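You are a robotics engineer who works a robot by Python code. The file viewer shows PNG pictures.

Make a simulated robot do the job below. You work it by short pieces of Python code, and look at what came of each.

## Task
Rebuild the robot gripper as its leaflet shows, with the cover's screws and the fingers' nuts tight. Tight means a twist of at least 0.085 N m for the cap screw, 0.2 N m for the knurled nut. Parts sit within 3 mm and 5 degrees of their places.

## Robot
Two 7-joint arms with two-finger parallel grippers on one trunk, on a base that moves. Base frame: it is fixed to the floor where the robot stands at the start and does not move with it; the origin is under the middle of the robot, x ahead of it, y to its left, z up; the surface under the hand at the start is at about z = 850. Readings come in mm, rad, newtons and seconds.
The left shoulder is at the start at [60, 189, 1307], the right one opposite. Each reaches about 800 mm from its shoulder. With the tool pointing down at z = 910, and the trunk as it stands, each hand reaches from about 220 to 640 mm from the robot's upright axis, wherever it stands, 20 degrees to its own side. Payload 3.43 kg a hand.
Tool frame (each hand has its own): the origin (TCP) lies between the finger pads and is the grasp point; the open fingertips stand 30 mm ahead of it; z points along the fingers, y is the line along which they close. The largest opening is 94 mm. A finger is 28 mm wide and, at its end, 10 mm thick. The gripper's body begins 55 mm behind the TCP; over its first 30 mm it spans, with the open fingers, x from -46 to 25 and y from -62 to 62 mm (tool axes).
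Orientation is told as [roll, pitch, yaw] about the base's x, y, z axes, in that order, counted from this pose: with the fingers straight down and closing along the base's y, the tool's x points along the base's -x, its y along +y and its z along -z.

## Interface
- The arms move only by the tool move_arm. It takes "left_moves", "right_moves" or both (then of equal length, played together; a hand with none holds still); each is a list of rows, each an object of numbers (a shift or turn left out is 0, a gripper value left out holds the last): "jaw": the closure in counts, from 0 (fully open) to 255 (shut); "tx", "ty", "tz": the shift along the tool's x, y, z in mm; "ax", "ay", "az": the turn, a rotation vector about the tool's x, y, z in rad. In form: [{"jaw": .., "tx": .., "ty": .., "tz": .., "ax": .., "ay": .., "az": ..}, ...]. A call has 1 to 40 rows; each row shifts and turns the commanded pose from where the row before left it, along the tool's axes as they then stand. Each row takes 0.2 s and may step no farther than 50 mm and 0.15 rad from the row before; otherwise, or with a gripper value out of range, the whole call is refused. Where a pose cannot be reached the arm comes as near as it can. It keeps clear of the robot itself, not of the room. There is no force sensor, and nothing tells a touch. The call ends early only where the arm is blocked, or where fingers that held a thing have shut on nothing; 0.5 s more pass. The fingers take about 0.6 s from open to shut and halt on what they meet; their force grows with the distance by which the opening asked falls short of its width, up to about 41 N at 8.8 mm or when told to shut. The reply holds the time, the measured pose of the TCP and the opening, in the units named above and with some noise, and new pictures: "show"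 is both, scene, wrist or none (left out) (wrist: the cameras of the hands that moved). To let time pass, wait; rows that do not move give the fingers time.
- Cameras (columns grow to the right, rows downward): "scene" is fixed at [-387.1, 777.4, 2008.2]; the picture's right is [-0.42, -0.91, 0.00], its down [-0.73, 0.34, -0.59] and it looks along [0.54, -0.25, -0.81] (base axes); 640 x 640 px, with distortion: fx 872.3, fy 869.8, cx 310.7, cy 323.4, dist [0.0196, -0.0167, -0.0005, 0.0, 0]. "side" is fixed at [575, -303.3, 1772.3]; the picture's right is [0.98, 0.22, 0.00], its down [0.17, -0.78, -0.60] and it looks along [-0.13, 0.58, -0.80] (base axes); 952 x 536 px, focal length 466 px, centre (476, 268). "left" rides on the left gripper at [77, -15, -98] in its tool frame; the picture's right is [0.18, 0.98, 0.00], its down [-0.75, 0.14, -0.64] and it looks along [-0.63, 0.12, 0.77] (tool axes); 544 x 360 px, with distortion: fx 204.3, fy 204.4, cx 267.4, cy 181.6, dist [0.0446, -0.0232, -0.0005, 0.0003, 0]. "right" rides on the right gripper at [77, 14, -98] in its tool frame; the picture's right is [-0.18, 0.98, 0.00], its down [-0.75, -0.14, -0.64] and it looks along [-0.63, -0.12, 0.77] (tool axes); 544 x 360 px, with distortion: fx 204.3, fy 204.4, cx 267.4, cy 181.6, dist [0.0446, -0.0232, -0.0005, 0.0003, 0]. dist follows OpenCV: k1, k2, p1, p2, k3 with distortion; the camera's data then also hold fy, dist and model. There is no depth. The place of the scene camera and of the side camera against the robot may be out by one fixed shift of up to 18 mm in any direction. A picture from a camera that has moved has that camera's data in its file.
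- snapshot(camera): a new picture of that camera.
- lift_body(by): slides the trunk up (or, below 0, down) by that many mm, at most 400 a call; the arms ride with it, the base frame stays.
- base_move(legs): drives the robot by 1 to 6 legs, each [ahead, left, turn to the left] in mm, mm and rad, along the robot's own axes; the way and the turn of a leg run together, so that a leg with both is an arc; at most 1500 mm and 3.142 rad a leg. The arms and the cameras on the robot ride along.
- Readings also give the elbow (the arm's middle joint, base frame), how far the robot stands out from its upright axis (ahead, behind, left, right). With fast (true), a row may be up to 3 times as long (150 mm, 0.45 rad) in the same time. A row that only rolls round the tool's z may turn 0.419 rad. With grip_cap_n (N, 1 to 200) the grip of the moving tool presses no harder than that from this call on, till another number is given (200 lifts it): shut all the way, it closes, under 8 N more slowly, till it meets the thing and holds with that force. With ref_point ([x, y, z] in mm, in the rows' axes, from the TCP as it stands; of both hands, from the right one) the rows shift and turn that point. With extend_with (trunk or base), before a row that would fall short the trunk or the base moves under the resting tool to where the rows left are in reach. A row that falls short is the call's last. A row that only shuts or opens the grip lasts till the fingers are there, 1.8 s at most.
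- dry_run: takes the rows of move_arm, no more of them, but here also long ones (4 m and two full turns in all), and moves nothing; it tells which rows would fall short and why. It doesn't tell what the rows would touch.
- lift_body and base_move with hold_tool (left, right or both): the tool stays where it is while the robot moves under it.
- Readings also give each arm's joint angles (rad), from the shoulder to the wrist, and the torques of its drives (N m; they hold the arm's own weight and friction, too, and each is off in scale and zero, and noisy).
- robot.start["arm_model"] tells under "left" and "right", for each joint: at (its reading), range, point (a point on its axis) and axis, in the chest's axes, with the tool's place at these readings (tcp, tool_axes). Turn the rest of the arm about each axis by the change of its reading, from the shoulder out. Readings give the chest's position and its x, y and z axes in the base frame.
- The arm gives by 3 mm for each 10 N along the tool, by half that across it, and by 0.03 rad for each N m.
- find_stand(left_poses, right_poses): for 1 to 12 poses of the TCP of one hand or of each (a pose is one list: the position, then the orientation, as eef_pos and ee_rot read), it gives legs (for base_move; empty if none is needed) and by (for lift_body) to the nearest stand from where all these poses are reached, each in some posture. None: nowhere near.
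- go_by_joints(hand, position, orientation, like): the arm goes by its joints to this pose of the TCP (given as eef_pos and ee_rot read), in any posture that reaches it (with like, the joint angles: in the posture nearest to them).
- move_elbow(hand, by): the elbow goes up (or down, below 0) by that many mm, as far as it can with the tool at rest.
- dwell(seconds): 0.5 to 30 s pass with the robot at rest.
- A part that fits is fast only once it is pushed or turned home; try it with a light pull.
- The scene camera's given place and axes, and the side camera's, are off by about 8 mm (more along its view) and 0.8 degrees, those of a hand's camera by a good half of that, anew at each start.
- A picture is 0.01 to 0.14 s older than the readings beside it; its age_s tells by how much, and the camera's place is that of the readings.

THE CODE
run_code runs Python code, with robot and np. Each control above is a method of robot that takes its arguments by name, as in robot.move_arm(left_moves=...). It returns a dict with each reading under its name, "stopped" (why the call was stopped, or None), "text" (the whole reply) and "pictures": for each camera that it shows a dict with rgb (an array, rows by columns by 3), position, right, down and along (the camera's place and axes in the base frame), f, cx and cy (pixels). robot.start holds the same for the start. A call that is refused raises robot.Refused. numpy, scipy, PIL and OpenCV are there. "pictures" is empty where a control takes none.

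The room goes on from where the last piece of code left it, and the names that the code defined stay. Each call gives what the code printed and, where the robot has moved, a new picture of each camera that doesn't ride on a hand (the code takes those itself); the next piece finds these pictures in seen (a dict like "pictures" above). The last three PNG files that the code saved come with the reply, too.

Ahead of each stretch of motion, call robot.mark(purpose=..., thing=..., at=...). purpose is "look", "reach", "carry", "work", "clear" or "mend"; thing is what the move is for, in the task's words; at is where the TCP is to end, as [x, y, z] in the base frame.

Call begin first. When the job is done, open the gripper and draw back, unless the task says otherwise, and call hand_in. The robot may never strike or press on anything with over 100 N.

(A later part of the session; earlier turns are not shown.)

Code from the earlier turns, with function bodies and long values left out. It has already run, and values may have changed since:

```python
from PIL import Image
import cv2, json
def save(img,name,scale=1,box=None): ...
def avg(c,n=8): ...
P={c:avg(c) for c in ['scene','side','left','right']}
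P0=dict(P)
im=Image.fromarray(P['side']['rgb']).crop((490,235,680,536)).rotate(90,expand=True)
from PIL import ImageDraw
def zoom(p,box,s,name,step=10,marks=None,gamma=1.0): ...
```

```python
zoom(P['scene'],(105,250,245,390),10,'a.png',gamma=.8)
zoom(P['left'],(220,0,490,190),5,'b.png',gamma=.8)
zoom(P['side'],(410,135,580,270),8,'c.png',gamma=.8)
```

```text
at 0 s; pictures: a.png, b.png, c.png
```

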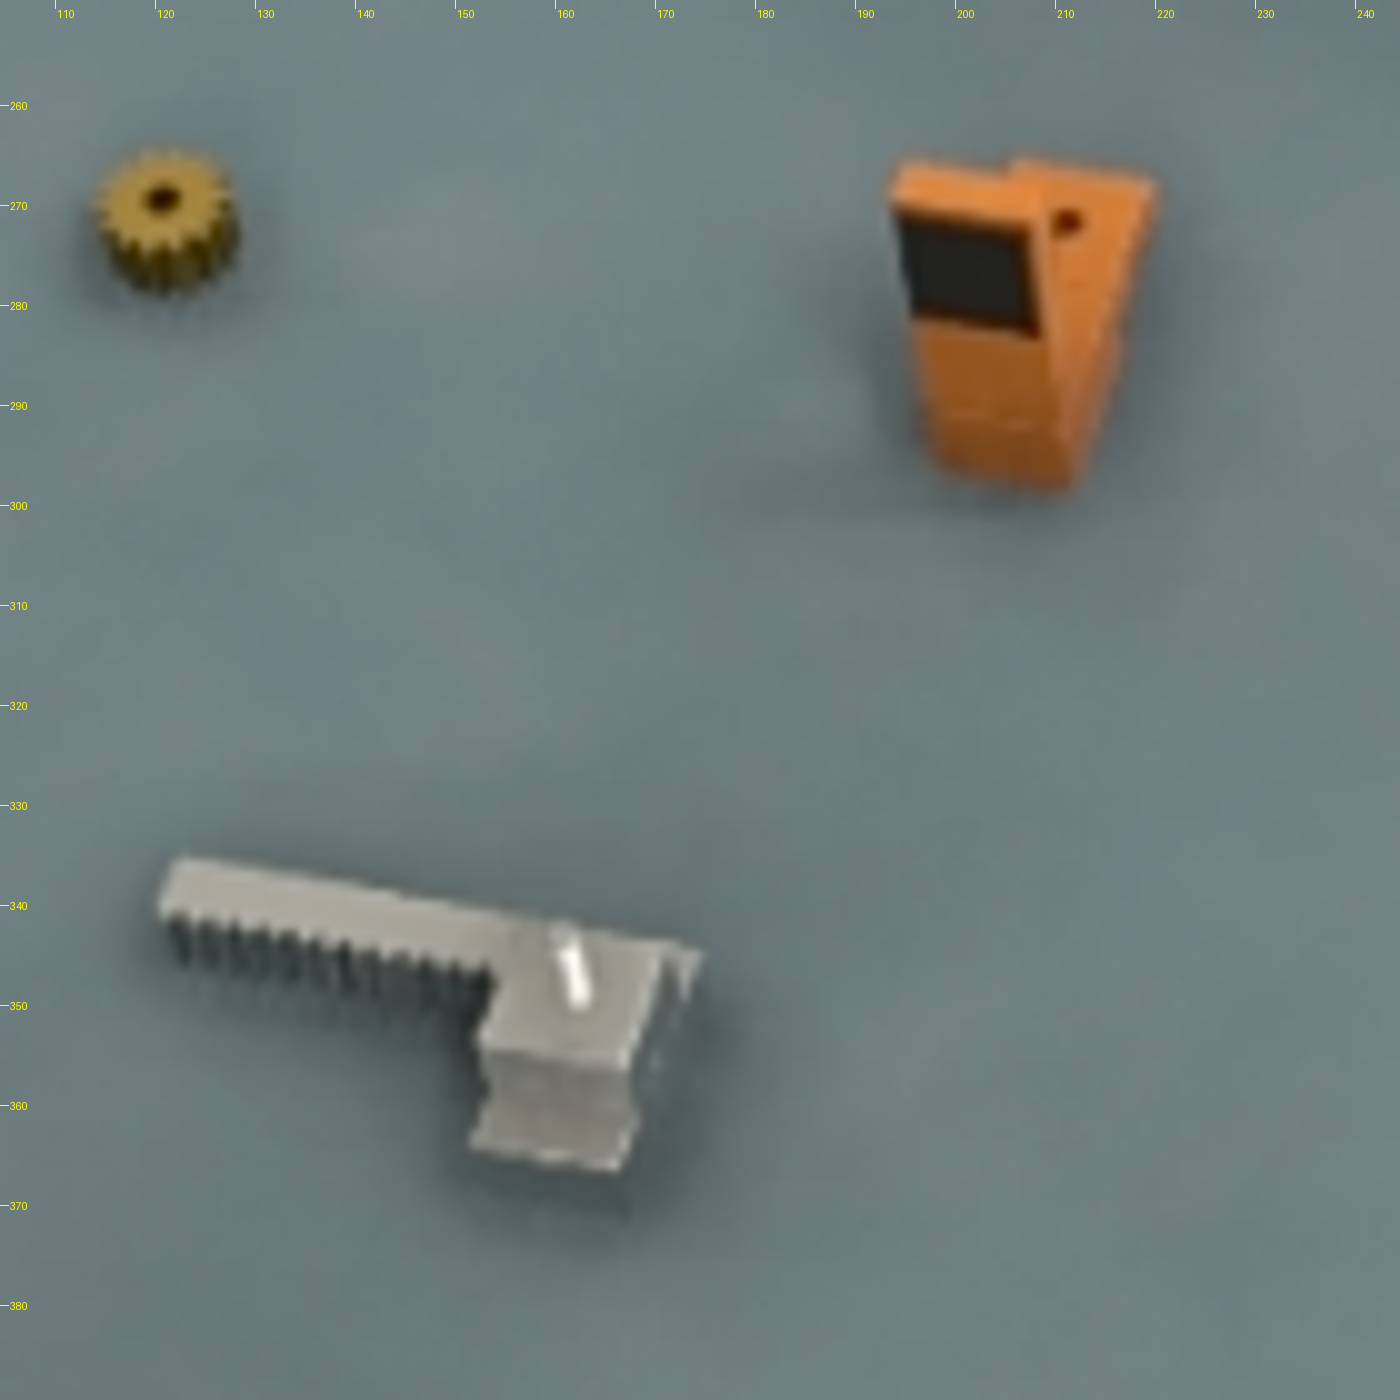

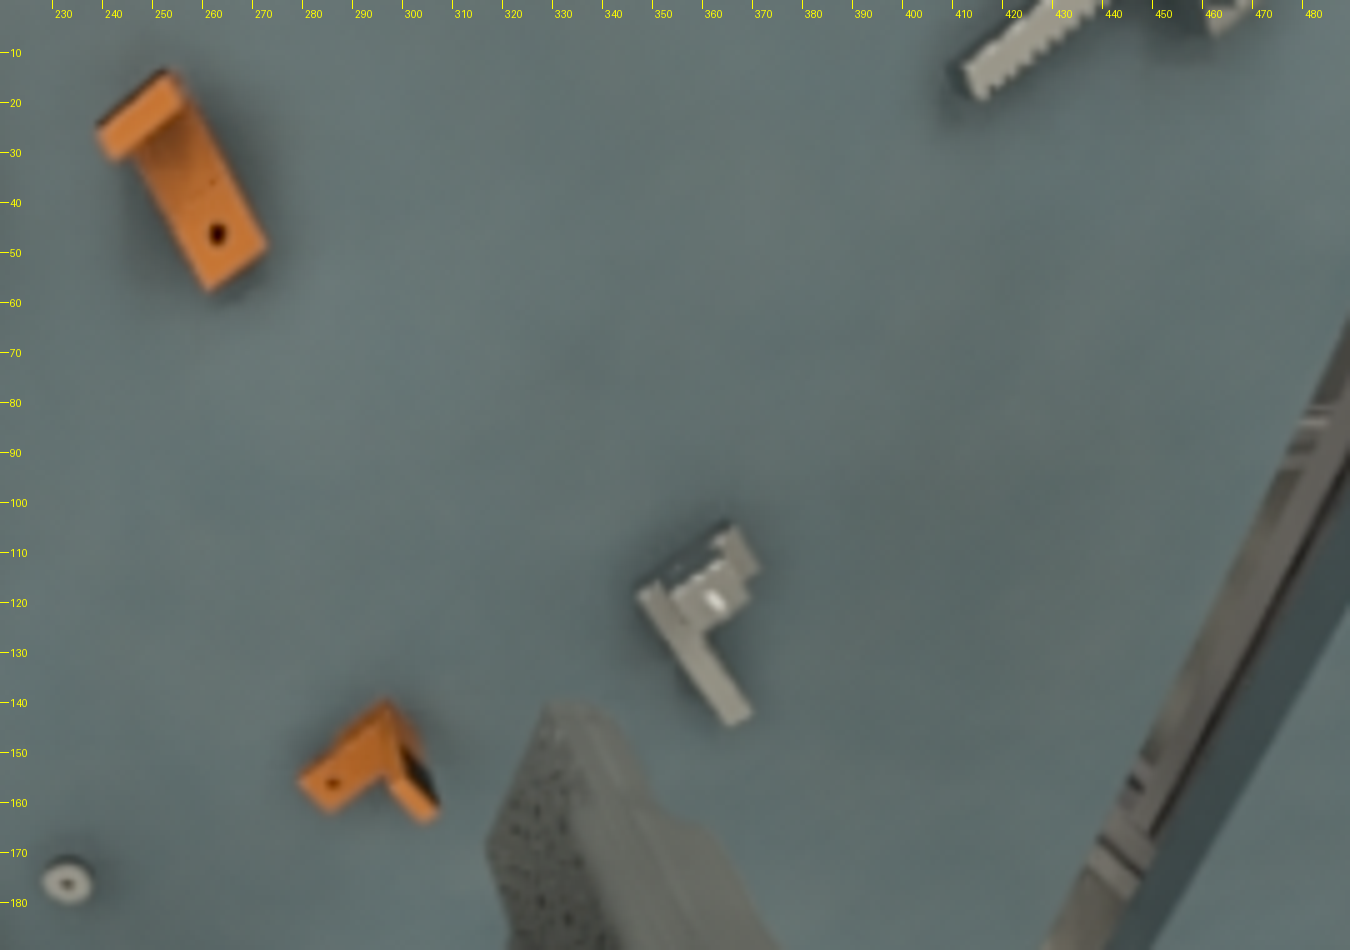

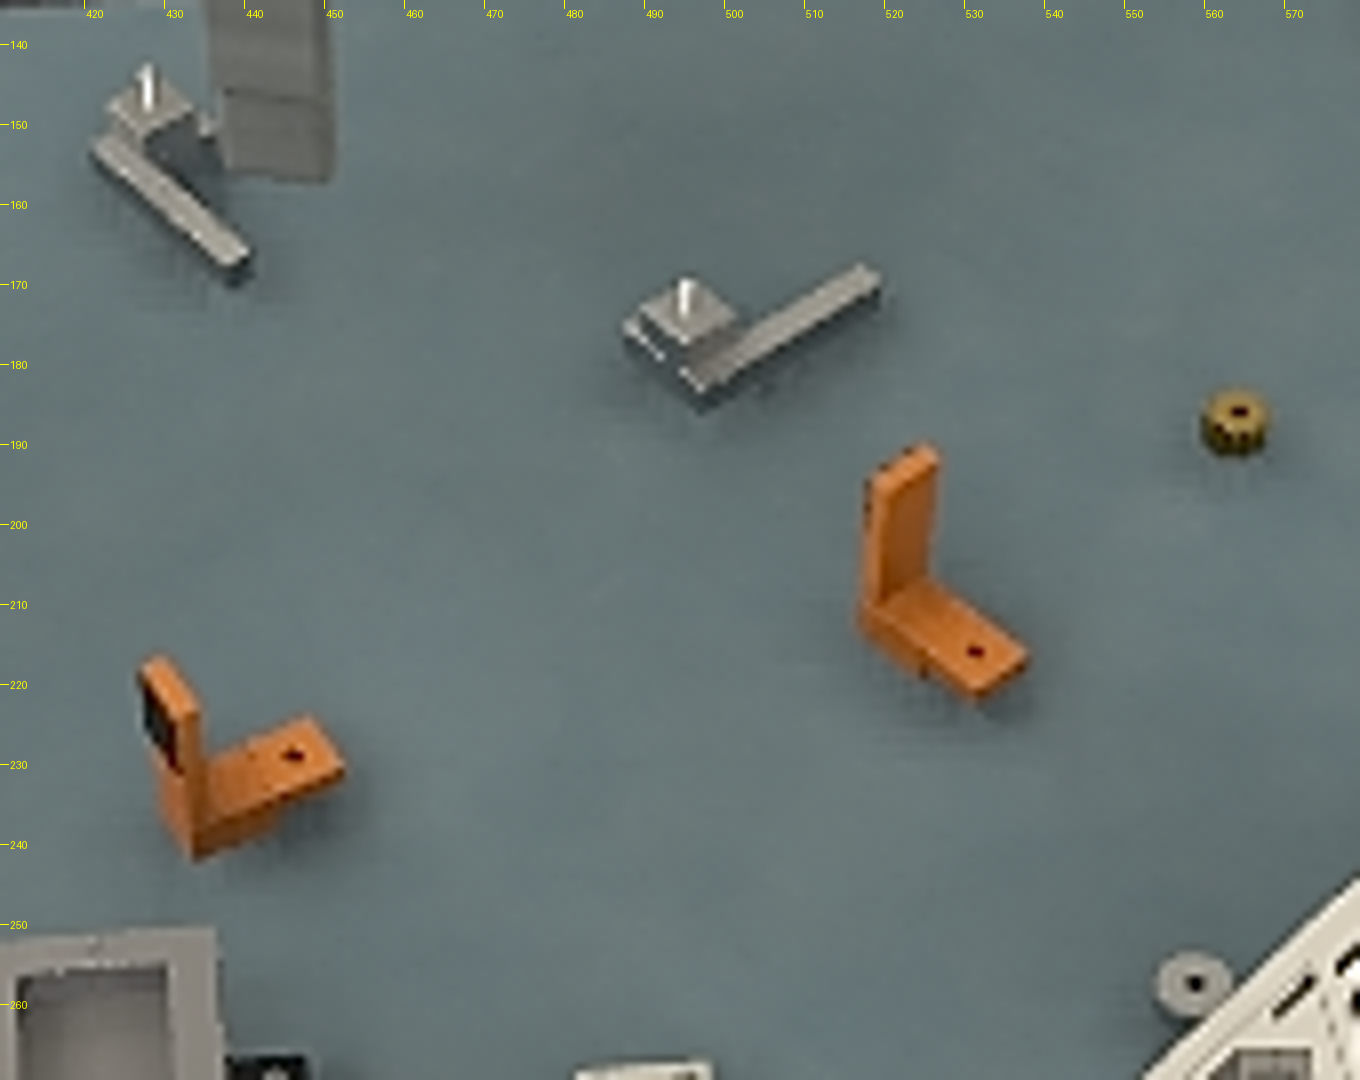

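```python
from scipy.spatial.transform import Rotation as Rot
from scipy.optimize import least_squares
np.set_printoptions(precision=2,suppress=True,linewidth=160)
V={}  # views
def addview(name,cam,p):
    q=dict(p); q['cam']=cam
    R=np.array([p['right'],p['down'],p['along']]).T
    u,s,vt=np.linalg.svd(R); q['R']=u@vt
    V[name]=q; return q
for c in P0: addview(c+'0',c,P0[c])
CAL={c:np.zeros(6) for c in P0}   # correction in camera axes (t, rotvec)
VC={}
def campose(v,cal=None,vc=None):
    q=V[v]; d=(CAL if cal is None else cal)[q['cam']]
    e=(VC if vc is None else vc).get(v,np.zeros(6))
    d=d+e
    return q['position']+q['R']@d[:3], q['R']@Rot.from_rotvec(d[3:]).as_matrix()
def proj(v,X,cal=None,vc=None,pose=None):
    q=V[v]; o,R=pose if pose is not None else campose(v,cal,vc)
    Y=(np.asarray(X,float)-o)@R
    x=Y[...,0]/Y[...,2];y=Y[...,1]/Y[...,2]
    if 'dist' in q:
        k1,k2,p1,p2,k3=q['dist']; r2=x*x+y*y; f=1+k1*r2+k2*r2*r2+k3*r2**3
        x,y=x*f+2*p1*x*y+p2*(r2+2*x*x), y*f+p1*(r2+2*y*y)+2*p2*x*y
    return np.stack([q['f']*x+q['cx'],q.get('fy',q['f'])*y+q['cy']],-1)
def ray(v,uv):
    q=V[v]; o,R=campose(v)
    x0=(uv[0]-q['cx'])/q['f'];y0=(uv[1]-q['cy'])/q.get('fy',q['f']);x,y=x0,y0
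    if 'dist' in q:
        k1,k2,p1,p2,k3=q['dist']
        for i in range(30):
            r2=x*x+y*y; f=1+k1*r2+k2*r2*r2+k3*r2**3
            x,y=(x0-2*p1*x*y-p2*(r2+2*x*x))/f,(y0-p1*(r2+2*y*y)-2*p2*x*y)/f
    d=R@np.array([x,y,1]); return o,d/np.linalg.norm(d)
def onz(v,uv,z):
    o,d=ray(v,uv); return o+d*(z-o[2])/d[2]
def tri(obs):
    A=np.zeros((3,3));b=np.zeros(3)
    for v,uv in obs:
        o,d=ray(v,uv);M=np.eye(3)-np.outer(d,d);A+=M;b+=M@o
    return np.linalg.solve(A,b)
OBS={}
def Z(box,s,XY): return np.array([XY[0]/s+box[0]-.5,XY[1]/s+box[1]-.5])
def add(v,box,s,**k):
    for n,xy in k.items(): OBS.setdefault(n,{})[v]=Z(box,s,xy)
add('scene0',(310,215),8,H_fl=(522,683),H_fr=(1100,236),H_nr=(1369,432),H_nl=(792,902),I_fl=(620,690),I_fr=(1114,307),I_nr=(1273,427),I_nl=(785,820),hole_f=(842,473),hole_n=(1061,639),S_fl=(96,383),S_fr=(493,94),S_nr=(629,198),S_nl=(229,493),B_nl=(895,1040),B_nr=(1319,686),f1=(34,1041))
add('side0',(380,240),10,H_nl=(259,130),H_fl=(570,108),H_fr=(607,728),H_nr=(266,757),I_nl=(321,172),I_fl=(508,156),I_fr=(537,680),I_nr=(331,699),hole_f=(553,404),S_nl=(1018,289),S_fl=(1187,276),S_fr=(1250,699),S_nr=(1072,712),B_fl=(648,299),B_fr=(684,761),B_nr=(228,800))
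add('side0',(375,355),8,T_nl=(112,124),T_fl=(800,62),T_fr=(907,1139),T_nr=(96,1222),Tb_nl=(150,153),Tb_fl=(764,98),Tb_fr=(857,1090),Tb_nr=(140,1167),C_nl=(448,231),C_fl=(734,205),C_fr=(795,912),C_nr=(478,942))
add('scene0',(440,140),8,T_fl=(97,627),T_nl=(745,1085),Tb_fl=(159,624),Tb_nl=(739,1030),Tb_fr=(835,111),C_fl=(310,533),C_fr=(790,166),C_nr=(1042,324),C_nl=(560,707))
add('left0',(0,0),5,H_fr=(422,293),H_fl=(951,205),I_fr=(428,232),I_nr=(328,53),hole_f=(666,222),B_fr=(600,300),B_fl=(952,246),T_fl=(408,485),Tb_fl=(366,464),C_fl=(241,460),C_nl=(92,251),S_nr=(745,548),S_nl=(1029,507),S_fl=(1061,607),S_fr=(792,642),f1=(1318,234),nut1=(1167,884))
add('right0',(140,0),4,T_nl=(555,119),T_nr=(63,451),T_fr=(302,711),T_fl=(717,513),Tb_nl=(542,161),Tb_nr=(93,460),Tb_fl=(691,507),Tb_fr=(306,695),C_nl=(555,401),C_nr=(257,568),C_fr=(342,669),C_fl=(620,533),H_nr=(897,99),H_fr=(938,319),I_nr=(948,123),I_fr=(971,259),hole_f=(1205,159),S_nr=(985,468),S_fr=(1002,537),S_nl=(1289,338),S_fl=(1285,417),nut1=(1302,653))
add('scene0',(105,250),10,pin=(162,198),f2=(1067,222),r1tip=(177,856),r1back=(703,950))
add('left0',(220,0),5,f2=(333,783),r1tip=(729,727),r1back=(637,596))
add('side0',(410,135),8,pin=(1239,411),f2=(976,651),f1=(293,755),nut1=(1195,983),r1tip=(882,281),r1back=(702,392))
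PT={}
LEVEL=[['H_fl','H_fr','H_nr','H_nl','I_fl','I_fr','I_nr','I_nl','hole_f','hole_n'],['S_fl','S_fr','S_nr','S_nl'],['T_fl','T_fr','T_nr','T_nl'],['Tb_fl','Tb_fr','Tb_nr','Tb_nl'],['C_fl','C_fr','C_nr','C_nl'],['f1','f2'],['r1tip','r1back'],['B_fl','B_fr','B_nr','B_nl']]
EXTRA=[]
def BA(verbose=True):
    names=[n for n in OBS if len(OBS[n])>=2]
    cams=list(CAL); hv=[v for v in V if V[v]['cam'] in('left','right') and any(v in OBS[n] for n in names)]
    byv={}
    for i,n in enumerate(names):
        for v,uv in OBS[n].items(): byv.setdefault(v,[]).append((i,uv))
    byv={v:(np.array([i for i,_ in l]),np.array([u for _,u in l])) for v,l in byv.items()}
    x0=np.concatenate([CAL[c] for c in cams]+[VC.get(v,np.zeros(6)) for v in hv]+[PT[n] if n in PT else tri(OBS[n].items()) for n in names])
    def un(x):
        cal={c:x[6*i:6*i+6] for i,c in enumerate(cams)};k=6*len(cams)
        vc={v:x[k+6*i:k+6*i+6] for i,v in enumerate(hv)};k+=6*len(hv)
        return cal,vc,x[k:].reshape(-1,3)
    def res(x):
        cal,vc,X=un(x);r=[]
        for v,(ii,uv) in byv.items(): r.append(((proj(v,X[ii],cal,vc)-uv)/.4).ravel())
        for c in cams:
            r.append(cal[c]/(np.array([12,12,14,.012,.012,.012]) if c in('scene','side') else np.array([3,3,4,.007,.007,.007])))
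        for v in hv: r.append(vc[v]/np.array([.25,.25,.25,.001,.001,.001]))
        for g in LEVEL:
            z=np.array([X[names.index(n),2] for n in g if n in names])
            if len(z)>1: r.append((z-z.mean())/.2)
        D=dict(zip(names,X))
        for f in EXTRA: r.append(np.atleast_1d(f(D,cal,vc)))
        return np.concatenate(r)
    s=least_squares(res,x0,x_scale='jac',loss='soft_l1',f_scale=2)
    cal,vc,X=un(s.x);CAL.update(cal);VC.update(vc);PT.update(dict(zip(names,X)))
    C=np.linalg.pinv(s.jac.T@s.jac);sd=np.sqrt(np.diag(C));sc,_,sX=un(sd)
    if verbose:
        for c in cams: print(c,cal[c][:3],np.degrees(cal[c][3:]),'sd',sc[c][:3],np.degrees(sc[c][3:]))
        for i,n in enumerate(names):
            if verbose is True or n in verbose: print(n,X[i],'sd',sX[i],' '.join('%s:%.1f'%(v,np.linalg.norm(proj(v,X[i])-uv)) for v,uv in OBS[n].items()))
BA()
```

```text
scene [-7.55 17.76 22.56] [0.06 0.31 0.07] sd [ 5.26  5.08 10.05] [0.19 0.2  0.21]
side [-0.9   5.52 13.13] [-0.02 -0.58  0.04] sd [5.43 4.92 7.46] [0.22 0.26 0.23]
left [ 1.83  2.15 -2.79] [-0.22  0.23  0.07] sd [2.83 2.5  2.99] [0.24 0.21 0.21]
right [-2.59 -0.19  1.16] [-0.05  0.24  0.15] sd [2.95 2.38 3.01] [0.22 0.21 0.2 ]
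H_fl [324.22 341.11 910.28] sd [2.87 2.62 4.34] scene0:0.2 side0:0.2 left0:0.2
H_fr [377.62 180.66 910.26] sd [2.97 2.61 4.34] scene0:0.1 side0:0.2 left0:0.2 right0:0.0
H_nr [309.45 158.43 910.29] sd [2.8  2.62 4.34] scene0:0.1 side0:0.2 right0:0.1
H_nl [255.81 318.76 910.3 ] sd [2.83 2.62 4.34] scene0:0.0 side0:0.1
I_fl [314.57 324.32 910.29] sd [2.9  2.64 4.34] scene0:0.1 side0:0.1
I_fr [359.79 188.51 910.33] sd [2.91 2.58 4.34] scene0:0.4 side0:0.3 left0:0.1 right0:0.3
I_nr [318.75 175.03 910.29] sd [2.81 2.59 4.34] scene0:0.0 side0:0.2 left0:0.1 right0:0.1
I_nl [273.53 310.46 910.28] sd [2.84 2.6  4.34] scene0:0.1 side0:0.1
hole_f [344.12 258.84 910.32] sd [2.87 2.52 4.34] scene0:0.2 side0:0.1 left0:0.2 right0:0.1
S_fl [468.11 363.33 856.97] sd [3.51 2.9  4.79] scene0:0.1 side0:0.2 left0:0.1 right0:0.2
S_fr [506.11 249.55 857.  ] sd [3.68 2.75 4.79] scene0:0.1 side0:0.2 left0:0.2 right0:0.1
S_nr [467.42 236.52 856.92] sd [3.45 2.72 4.79] scene0:0.2 side0:0.4 left0:0.2 right0:0.9
S_nl [429.76 350.65 856.97] sd [3.31 2.81 4.79] scene0:0.2 side0:0.1 left0:0.7 right0:0.9
B_nr [289.21 173.09 859.25] sd [2.87 2.68 4.77] scene0:0.1 side0:0.1
f1 [316.35 448.78 863.77] sd [3.01 3.13 4.79] scene0:0.1 left0:0.1 side0:0.2
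B_fl [343.95 326.65 859.26] sd [2.99 2.68 4.77] side0:0.1 left0:0.1
B_fr [384.33 204.66 859.24] sd [3.1  2.66 4.77] side0:0.5 left0:0.3
T_nl [297.95  54.24 853.74] sd [2.9  3.08 4.84] side0:0.3 scene0:0.2 right0:0.3
T_fl [467.53 110.53 853.73] sd [3.49 2.96 4.84] side0:0.3 scene0:0.1 left0:0.1 right0:0.2
T_fr [ 549.4  -135.99  853.74] sd [4.24 4.54 4.84] side0:0.0 right0:0.1
T_nr [ 379.73 -191.52  853.74] sd [3.46 4.86 4.84] side0:0.1 right0:0.1
Tb_nl [309.92  47.84 854.89] sd [2.92 3.12 4.84] side0:0.2 scene0:0.1 right0:0.1
Tb_fl [461.36  98.18 854.87] sd [3.46 3.   4.84] side0:0.1 scene0:0.1 left0:0.0 right0:0.1
Tb_fr [ 536.72 -128.71  854.88] sd [4.14 4.46 4.85] side0:0.1 scene0:0.3 right0:0.3
Tb_nr [ 385.77 -179.2   854.89] sd [3.45 4.76 4.84] side0:0.1 right0:0.1
C_nl [394.42  40.06 867.43] sd [3.17 3.21 4.76] side0:0.3 scene0:0.3 left0:0.2 right0:0.3
C_fl [462.11  62.05 867.42] sd [3.47 3.16 4.76] side0:0.2 scene0:0.2 left0:0.1 right0:0.2
C_fr [515.25 -98.22 867.42] sd [3.96 4.21 4.77] side0:0.1 scene0:0.1 right0:0.2
C_nr [ 447.6  -120.32  867.46] sd [3.61 4.31 4.77] side0:0.1 scene0:0.3 right0:0.1
nut1 [607.14 419.88 862.36] sd [4.45 3.39 4.96] left0:0.1 right0:0.2 side0:0.2
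pin [592.25 674.25 860.01] sd [4.69 4.93 5.01] scene0:0.0 side0:0.0
f2 [521.34 540.29 863.77] sd [4.04 3.88 4.79] scene0:0.0 left0:0.0 side0:0.0
r1tip [461.52 713.27 859.97] sd [4.   5.09 4.88] scene0:0.1 left0:0.1 side0:0.1
r1back [410.03 644.4  859.96] sd [3.63 4.51 4.88] scene0:0.0 left0:0.1 side0:0.1
at 0 s; pictures: none, as the robot has not moved
```

```python
G=lambda xy:Z((105,250),10,xy); I_=lambda xy:Z((410,135),8,xy)
print('rack1')
for n,xy in dict(tipback=(177,856),tipfront=(157,915),back=(703,950),farA=(621,1171),farB=(469,1145)).items(): print(n,onz('scene0',G(xy),860))
print('boss corner',tri([('scene0',G((627,1068))),('side0',I_((638,309)))]),tri([('scene0',G((663,955))),('side0',I_((688,347)))]))
print('stud top',tri([('scene0',G((563,930))),('side0',I_((686,281)))]))
print('finger2 top',tri([('scene0',G((1047,179))),('side0',I_((886,487)))]),tri([('scene0',G((904,159))),('side0',I_((941,456)))]))
print('finger2 foot',onz('scene0',G((1159,181)),863.8),onz('scene0',G((1014,157)),863.8),onz('scene0',G((1075,492)),850),onz('scene0',G((932,468)),850))
L2=lambda xy:np.array([680-xy[1]/5-.5,235+xy[0]/5-.5])
print('nut2',onz('side0',L2((599,217)),862.4))
Ls=lambda xy:Z((320,0),5,xy)
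A=tri([('scene0',Ls((352,1141))),('side0',L2((436,914)))]);B=tri([('scene0',Ls((76,378))),('side0',L2((30,478)))])
print('leaflet bl',A,'tl',B)
C=onz('side0',L2((1500,738)),A[2]);D=onz('side0',L2((1286,58)),B[2]);print('br',C,'tr',D, 'back foot',onz('side0',L2((1428,190)),851))
def rect(v,o,ex,ey,w,h,s):
    xs,ys=np.meshgrid((np.arange(int(w*s))+.5)/s,(np.arange(int(h*s))+.5)/s)
    X=o+xs[...,None]*ex+ys[...,None]*ey
    uv=proj(v,X).astype(np.float32)
    return cv2.remap(V[v]['rgb'],uv[...,0],uv[...,1],cv2.INTER_CUBIC)
ex=(D-B);w=np.linalg.norm(ex);ex/=w;ey=A-B;h=np.linalg.norm(ey);ey/=h
print(w,h)
LEAF=(B,ex,ey,w,h)
save(rect('scene0',B,ex,ey,w,h,4.5),'a.png');save(rect('side0',B,ex,ey,w,h,4.5),'b.png')
```

```text
rack1
tipback [461.72 713.33 860.  ]
tipfront [452.1  719.65 860.  ]
back [409.96 644.47 860.  ]
farA [376.07 669.89 860.  ]
farB [390.41 689.45 860.  ]
boss corner [382.95 664.18 875.16] [402.97 651.92 872.24]
stud top [399.86 665.8  890.25]
finger2 top [486.02 552.08 918.97] [500.61 570.89 917.59]
finger2 foot [523.2  523.26 863.8 ] [538.18 543.27 863.8 ] [478.2 556.9 850. ] [492.71 576.39 850.  ]
nut2 [796.07 198.42 862.4 ]
leaflet bl [494.34 218.31 850.75] tl [ 633.07  271.19 1100.55]
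br [ 634.56 -175.94  850.75] tr [ 781.54 -123.23 1100.55] back foot [ 815.51 -112.47  851.  ]
421.44176244086407 290.5868410091956
at 0 s; pictures: a.png, b.png
```

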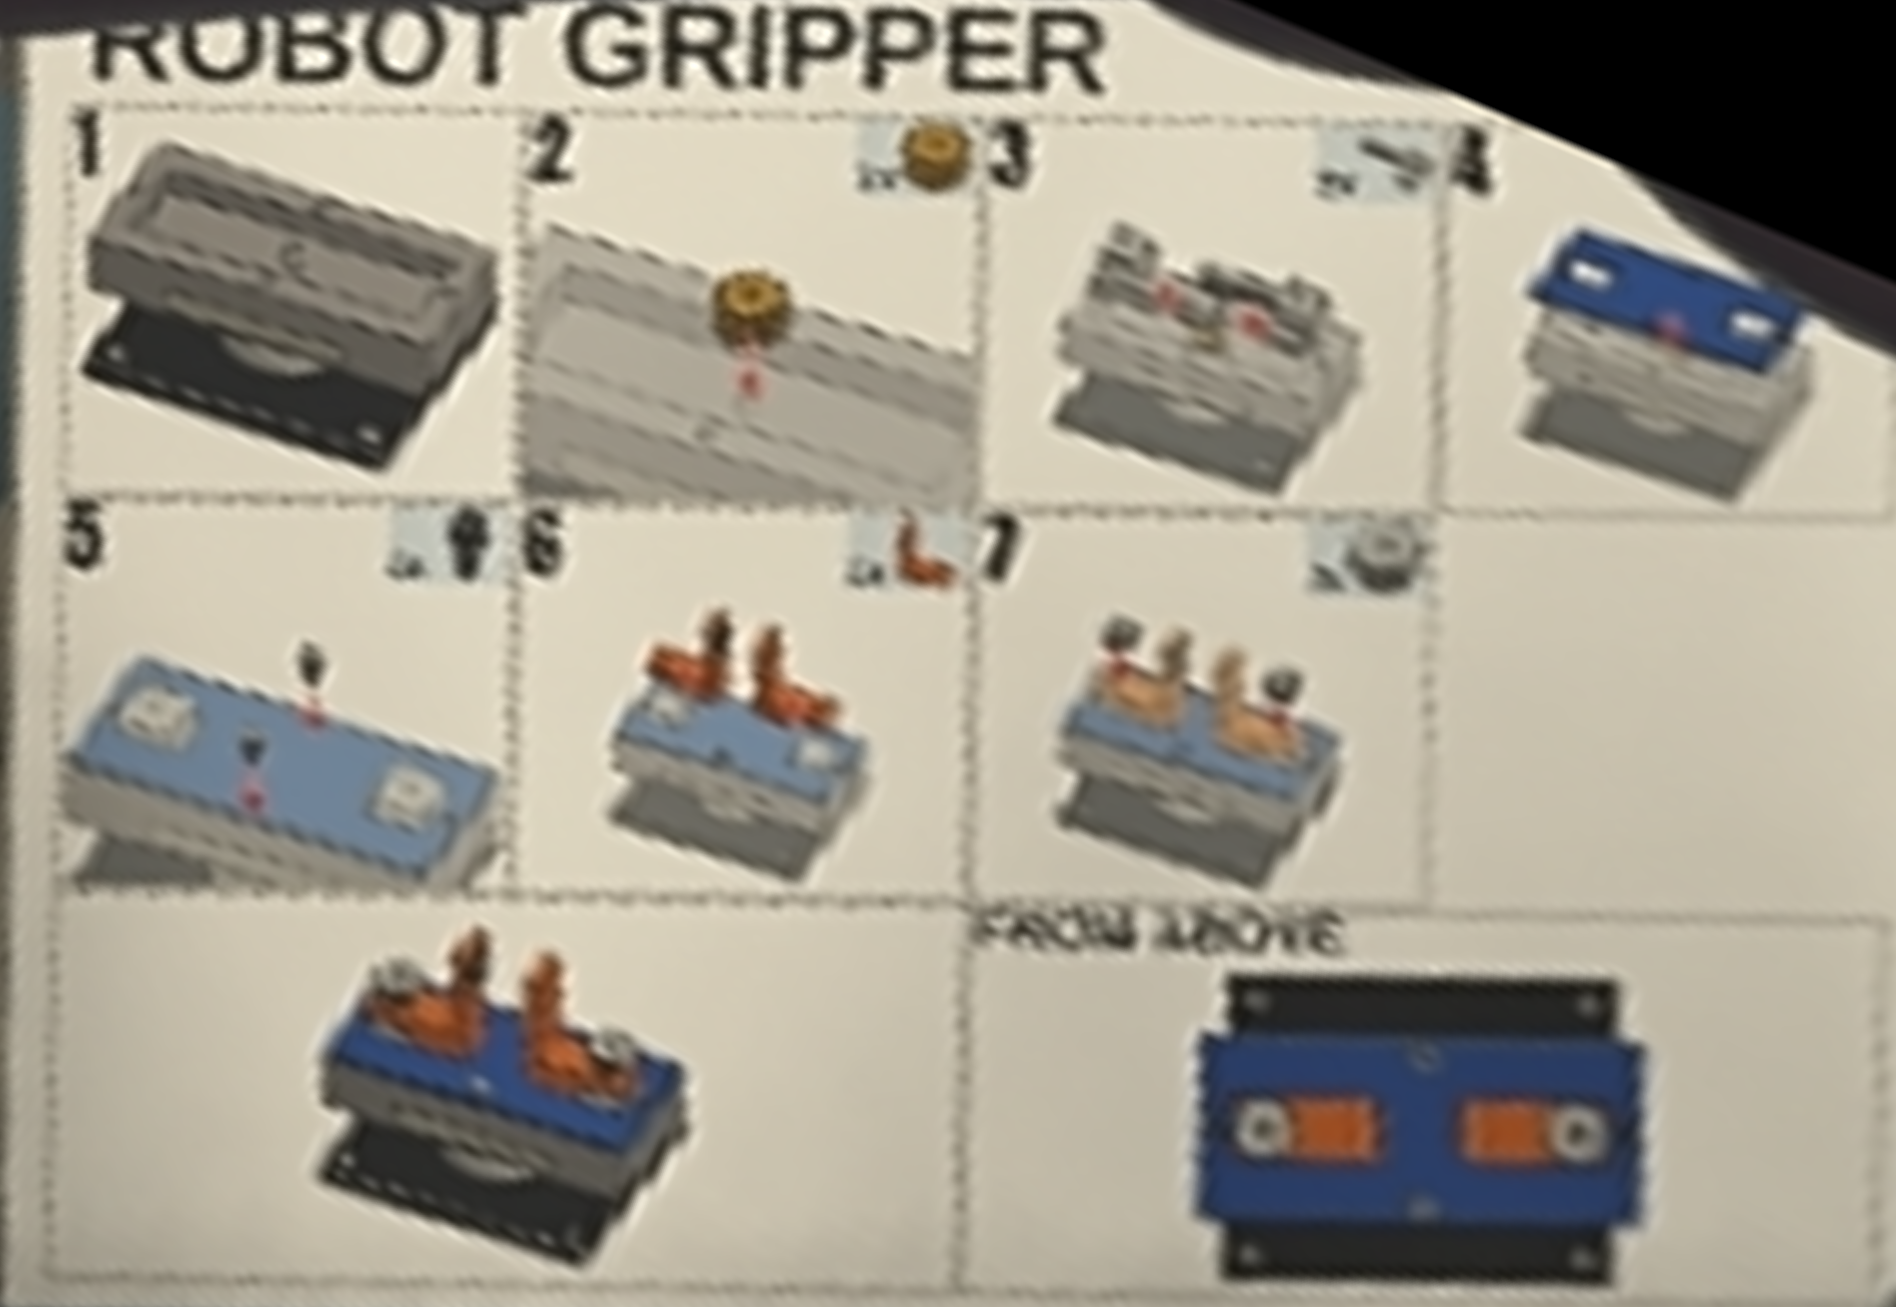

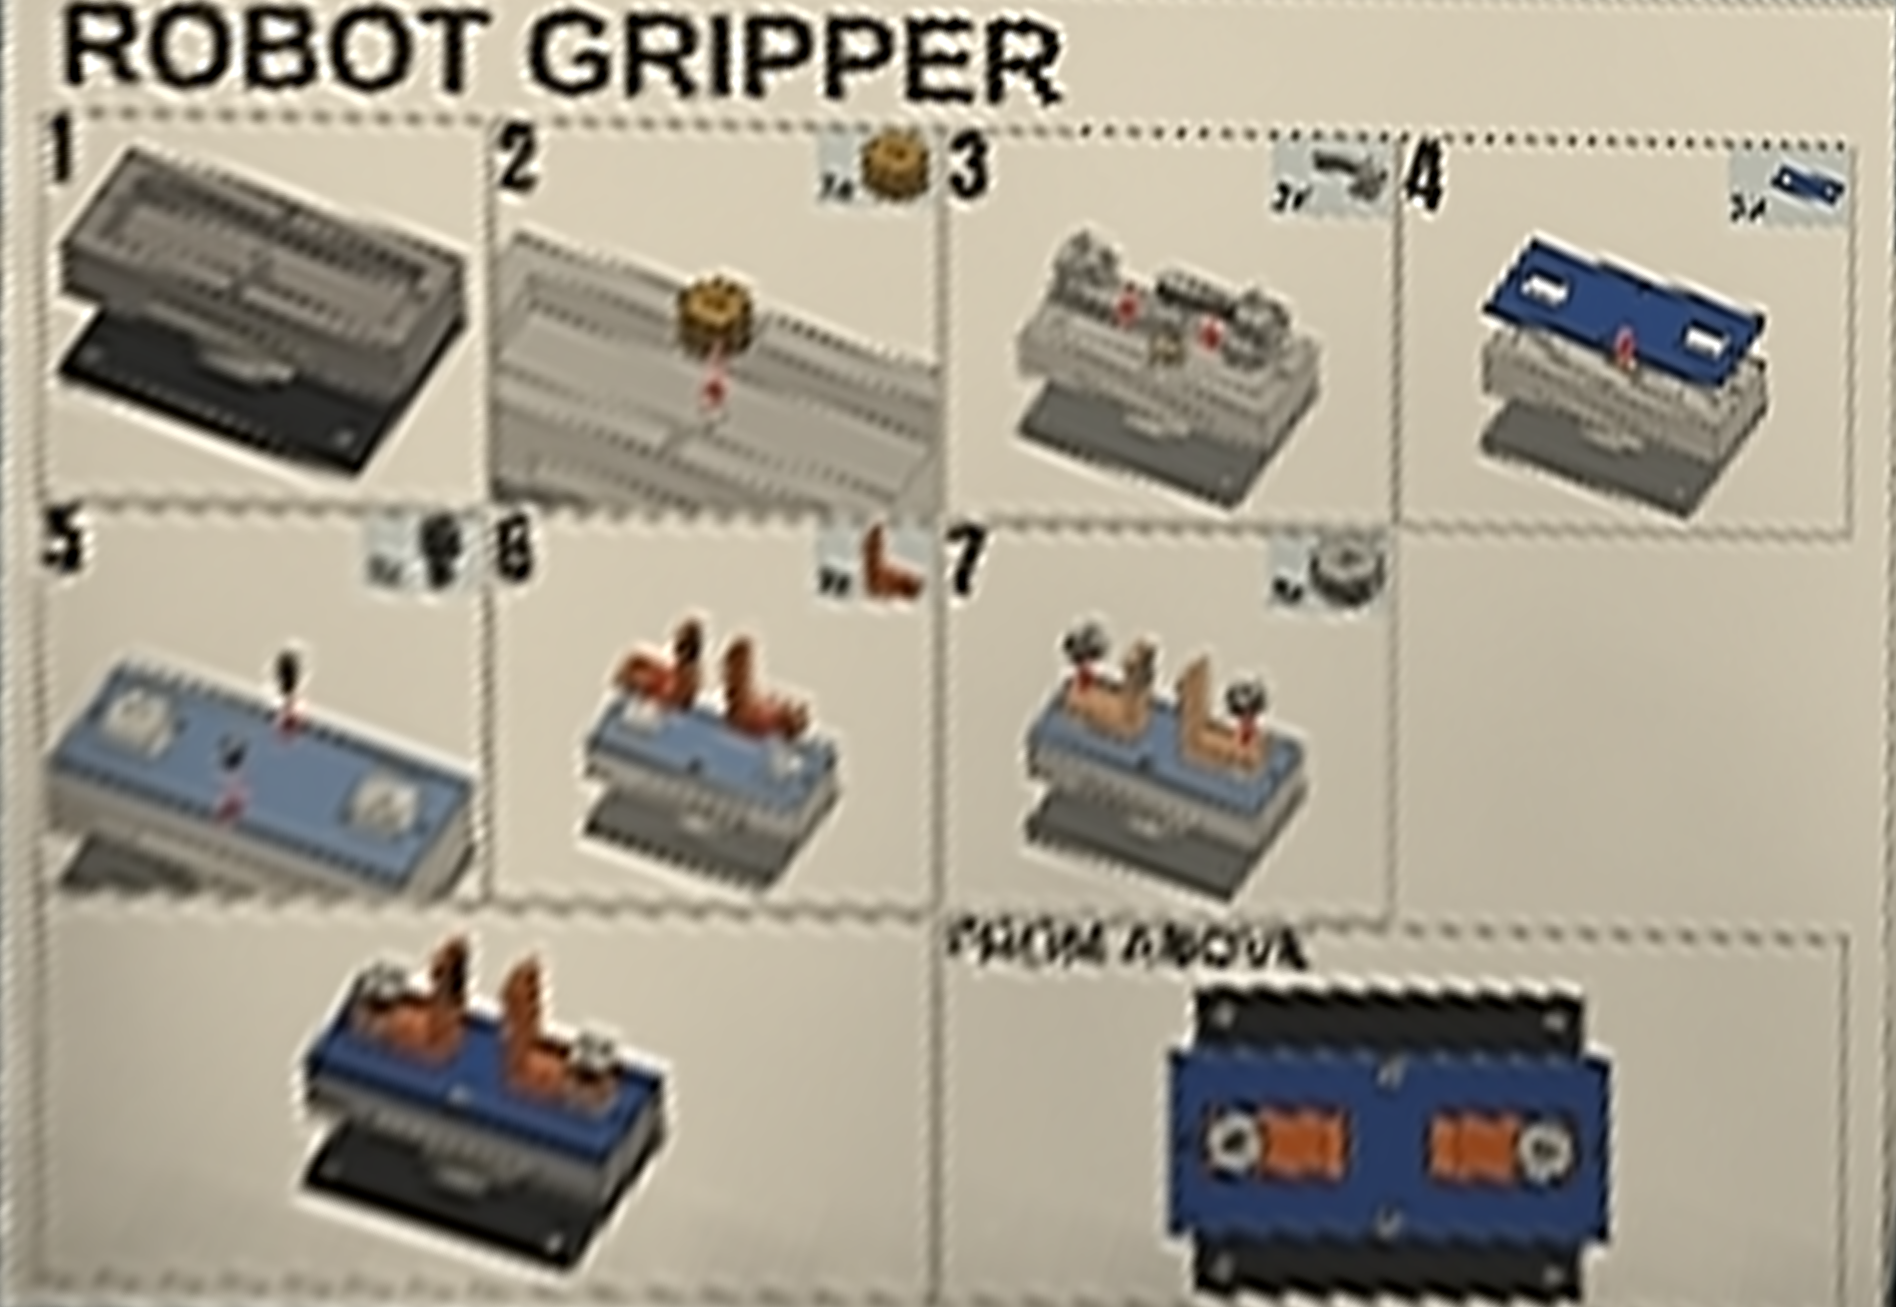

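```python
TH=0.322
def Rz(a): return Rot.from_euler('z',a).as_matrix()
U=Rz(TH)[:,0];W=Rz(TH)[:,1];EZ=np.array([0,0,1.])
def tb(X): return np.asarray(X)@Rz(TH)
def bt(X): return Rz(TH)@np.asarray(X,float)
for n,v,uv,z in [('edge','scene0',(230,638),850),('edge','scene0',(560,341),850),('back','scene0',(0,290),850),('back','side0',(732,535),850),('leftedge','scene0',(0,403),850),('leftedge','side0',(578,125),850),('leg','scene0',(570,422),0),('leg','scene0',(605,390),0),('leg','scene0',(80,548),0)]:
    print(n,tb(onz(v,uv,z)))
for z in [200,250,300]:
    print(z,[onz('scene0',uv,z) for uv in [(460,505),(590,455),(520,640)]],onz('side0',(335,390),z))
for n in ['pin','f1','f2','nut1','r1back']: print(n,tb(PT[n]))
save(P0['scene']['rgb'],'a.png',4,(380,280,640,640))
save(P0['side']['rgb'],'b.png',3,(0,0,480,536))
o=bt([950,750,860])
a=rect('scene0',o,-W,-U,1150,700,1.2);b=rect('side0',o,-W,-U,1150,700,1.2)
save(np.vstack([a,b]),'c.png')
```

```text
edge [192.37 708.89 850.  ]
edge [186.92  30.38 850.  ]
back [882.51 619.25 850.  ]
back [ 883.84 -401.57  850.  ]
leftedge [693.82 735.13 850.  ]
leftedge [878.22 726.35 850.  ]
leg [ 240.27 -408.45    0.  ]
leg [ 235.77 -556.06    0.  ]
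leg [827.46 712.58   0.  ]
200 [array([209.38, 139.87, 200.  ]), array([ 191.36, -191.73,  200.  ]), array([-91.23, 180.64, 200.  ])] [-60.12 197.89 200.  ]
250 [array([192.69, 157.99, 250.  ]), array([ 175.17, -164.29,  250.  ]), array([-99.48, 197.61, 250.  ])] [-39.79 181.91 250.  ]
300 [array([175.99, 176.1 , 300.  ]), array([ 158.98, -136.86,  300.  ]), array([-107.73,  214.58,  300.  ])] [-19.47 165.93 300.  ]
pin [775.18 452.17 860.01]
f1 [442.11 325.61 863.77]
f2 [665.53 347.54 863.77]
nut1 [708.81 206.16 862.36]
r1back [592.89 481.53 859.96]
at 0 s; pictures: a.png, b.png, c.png
```

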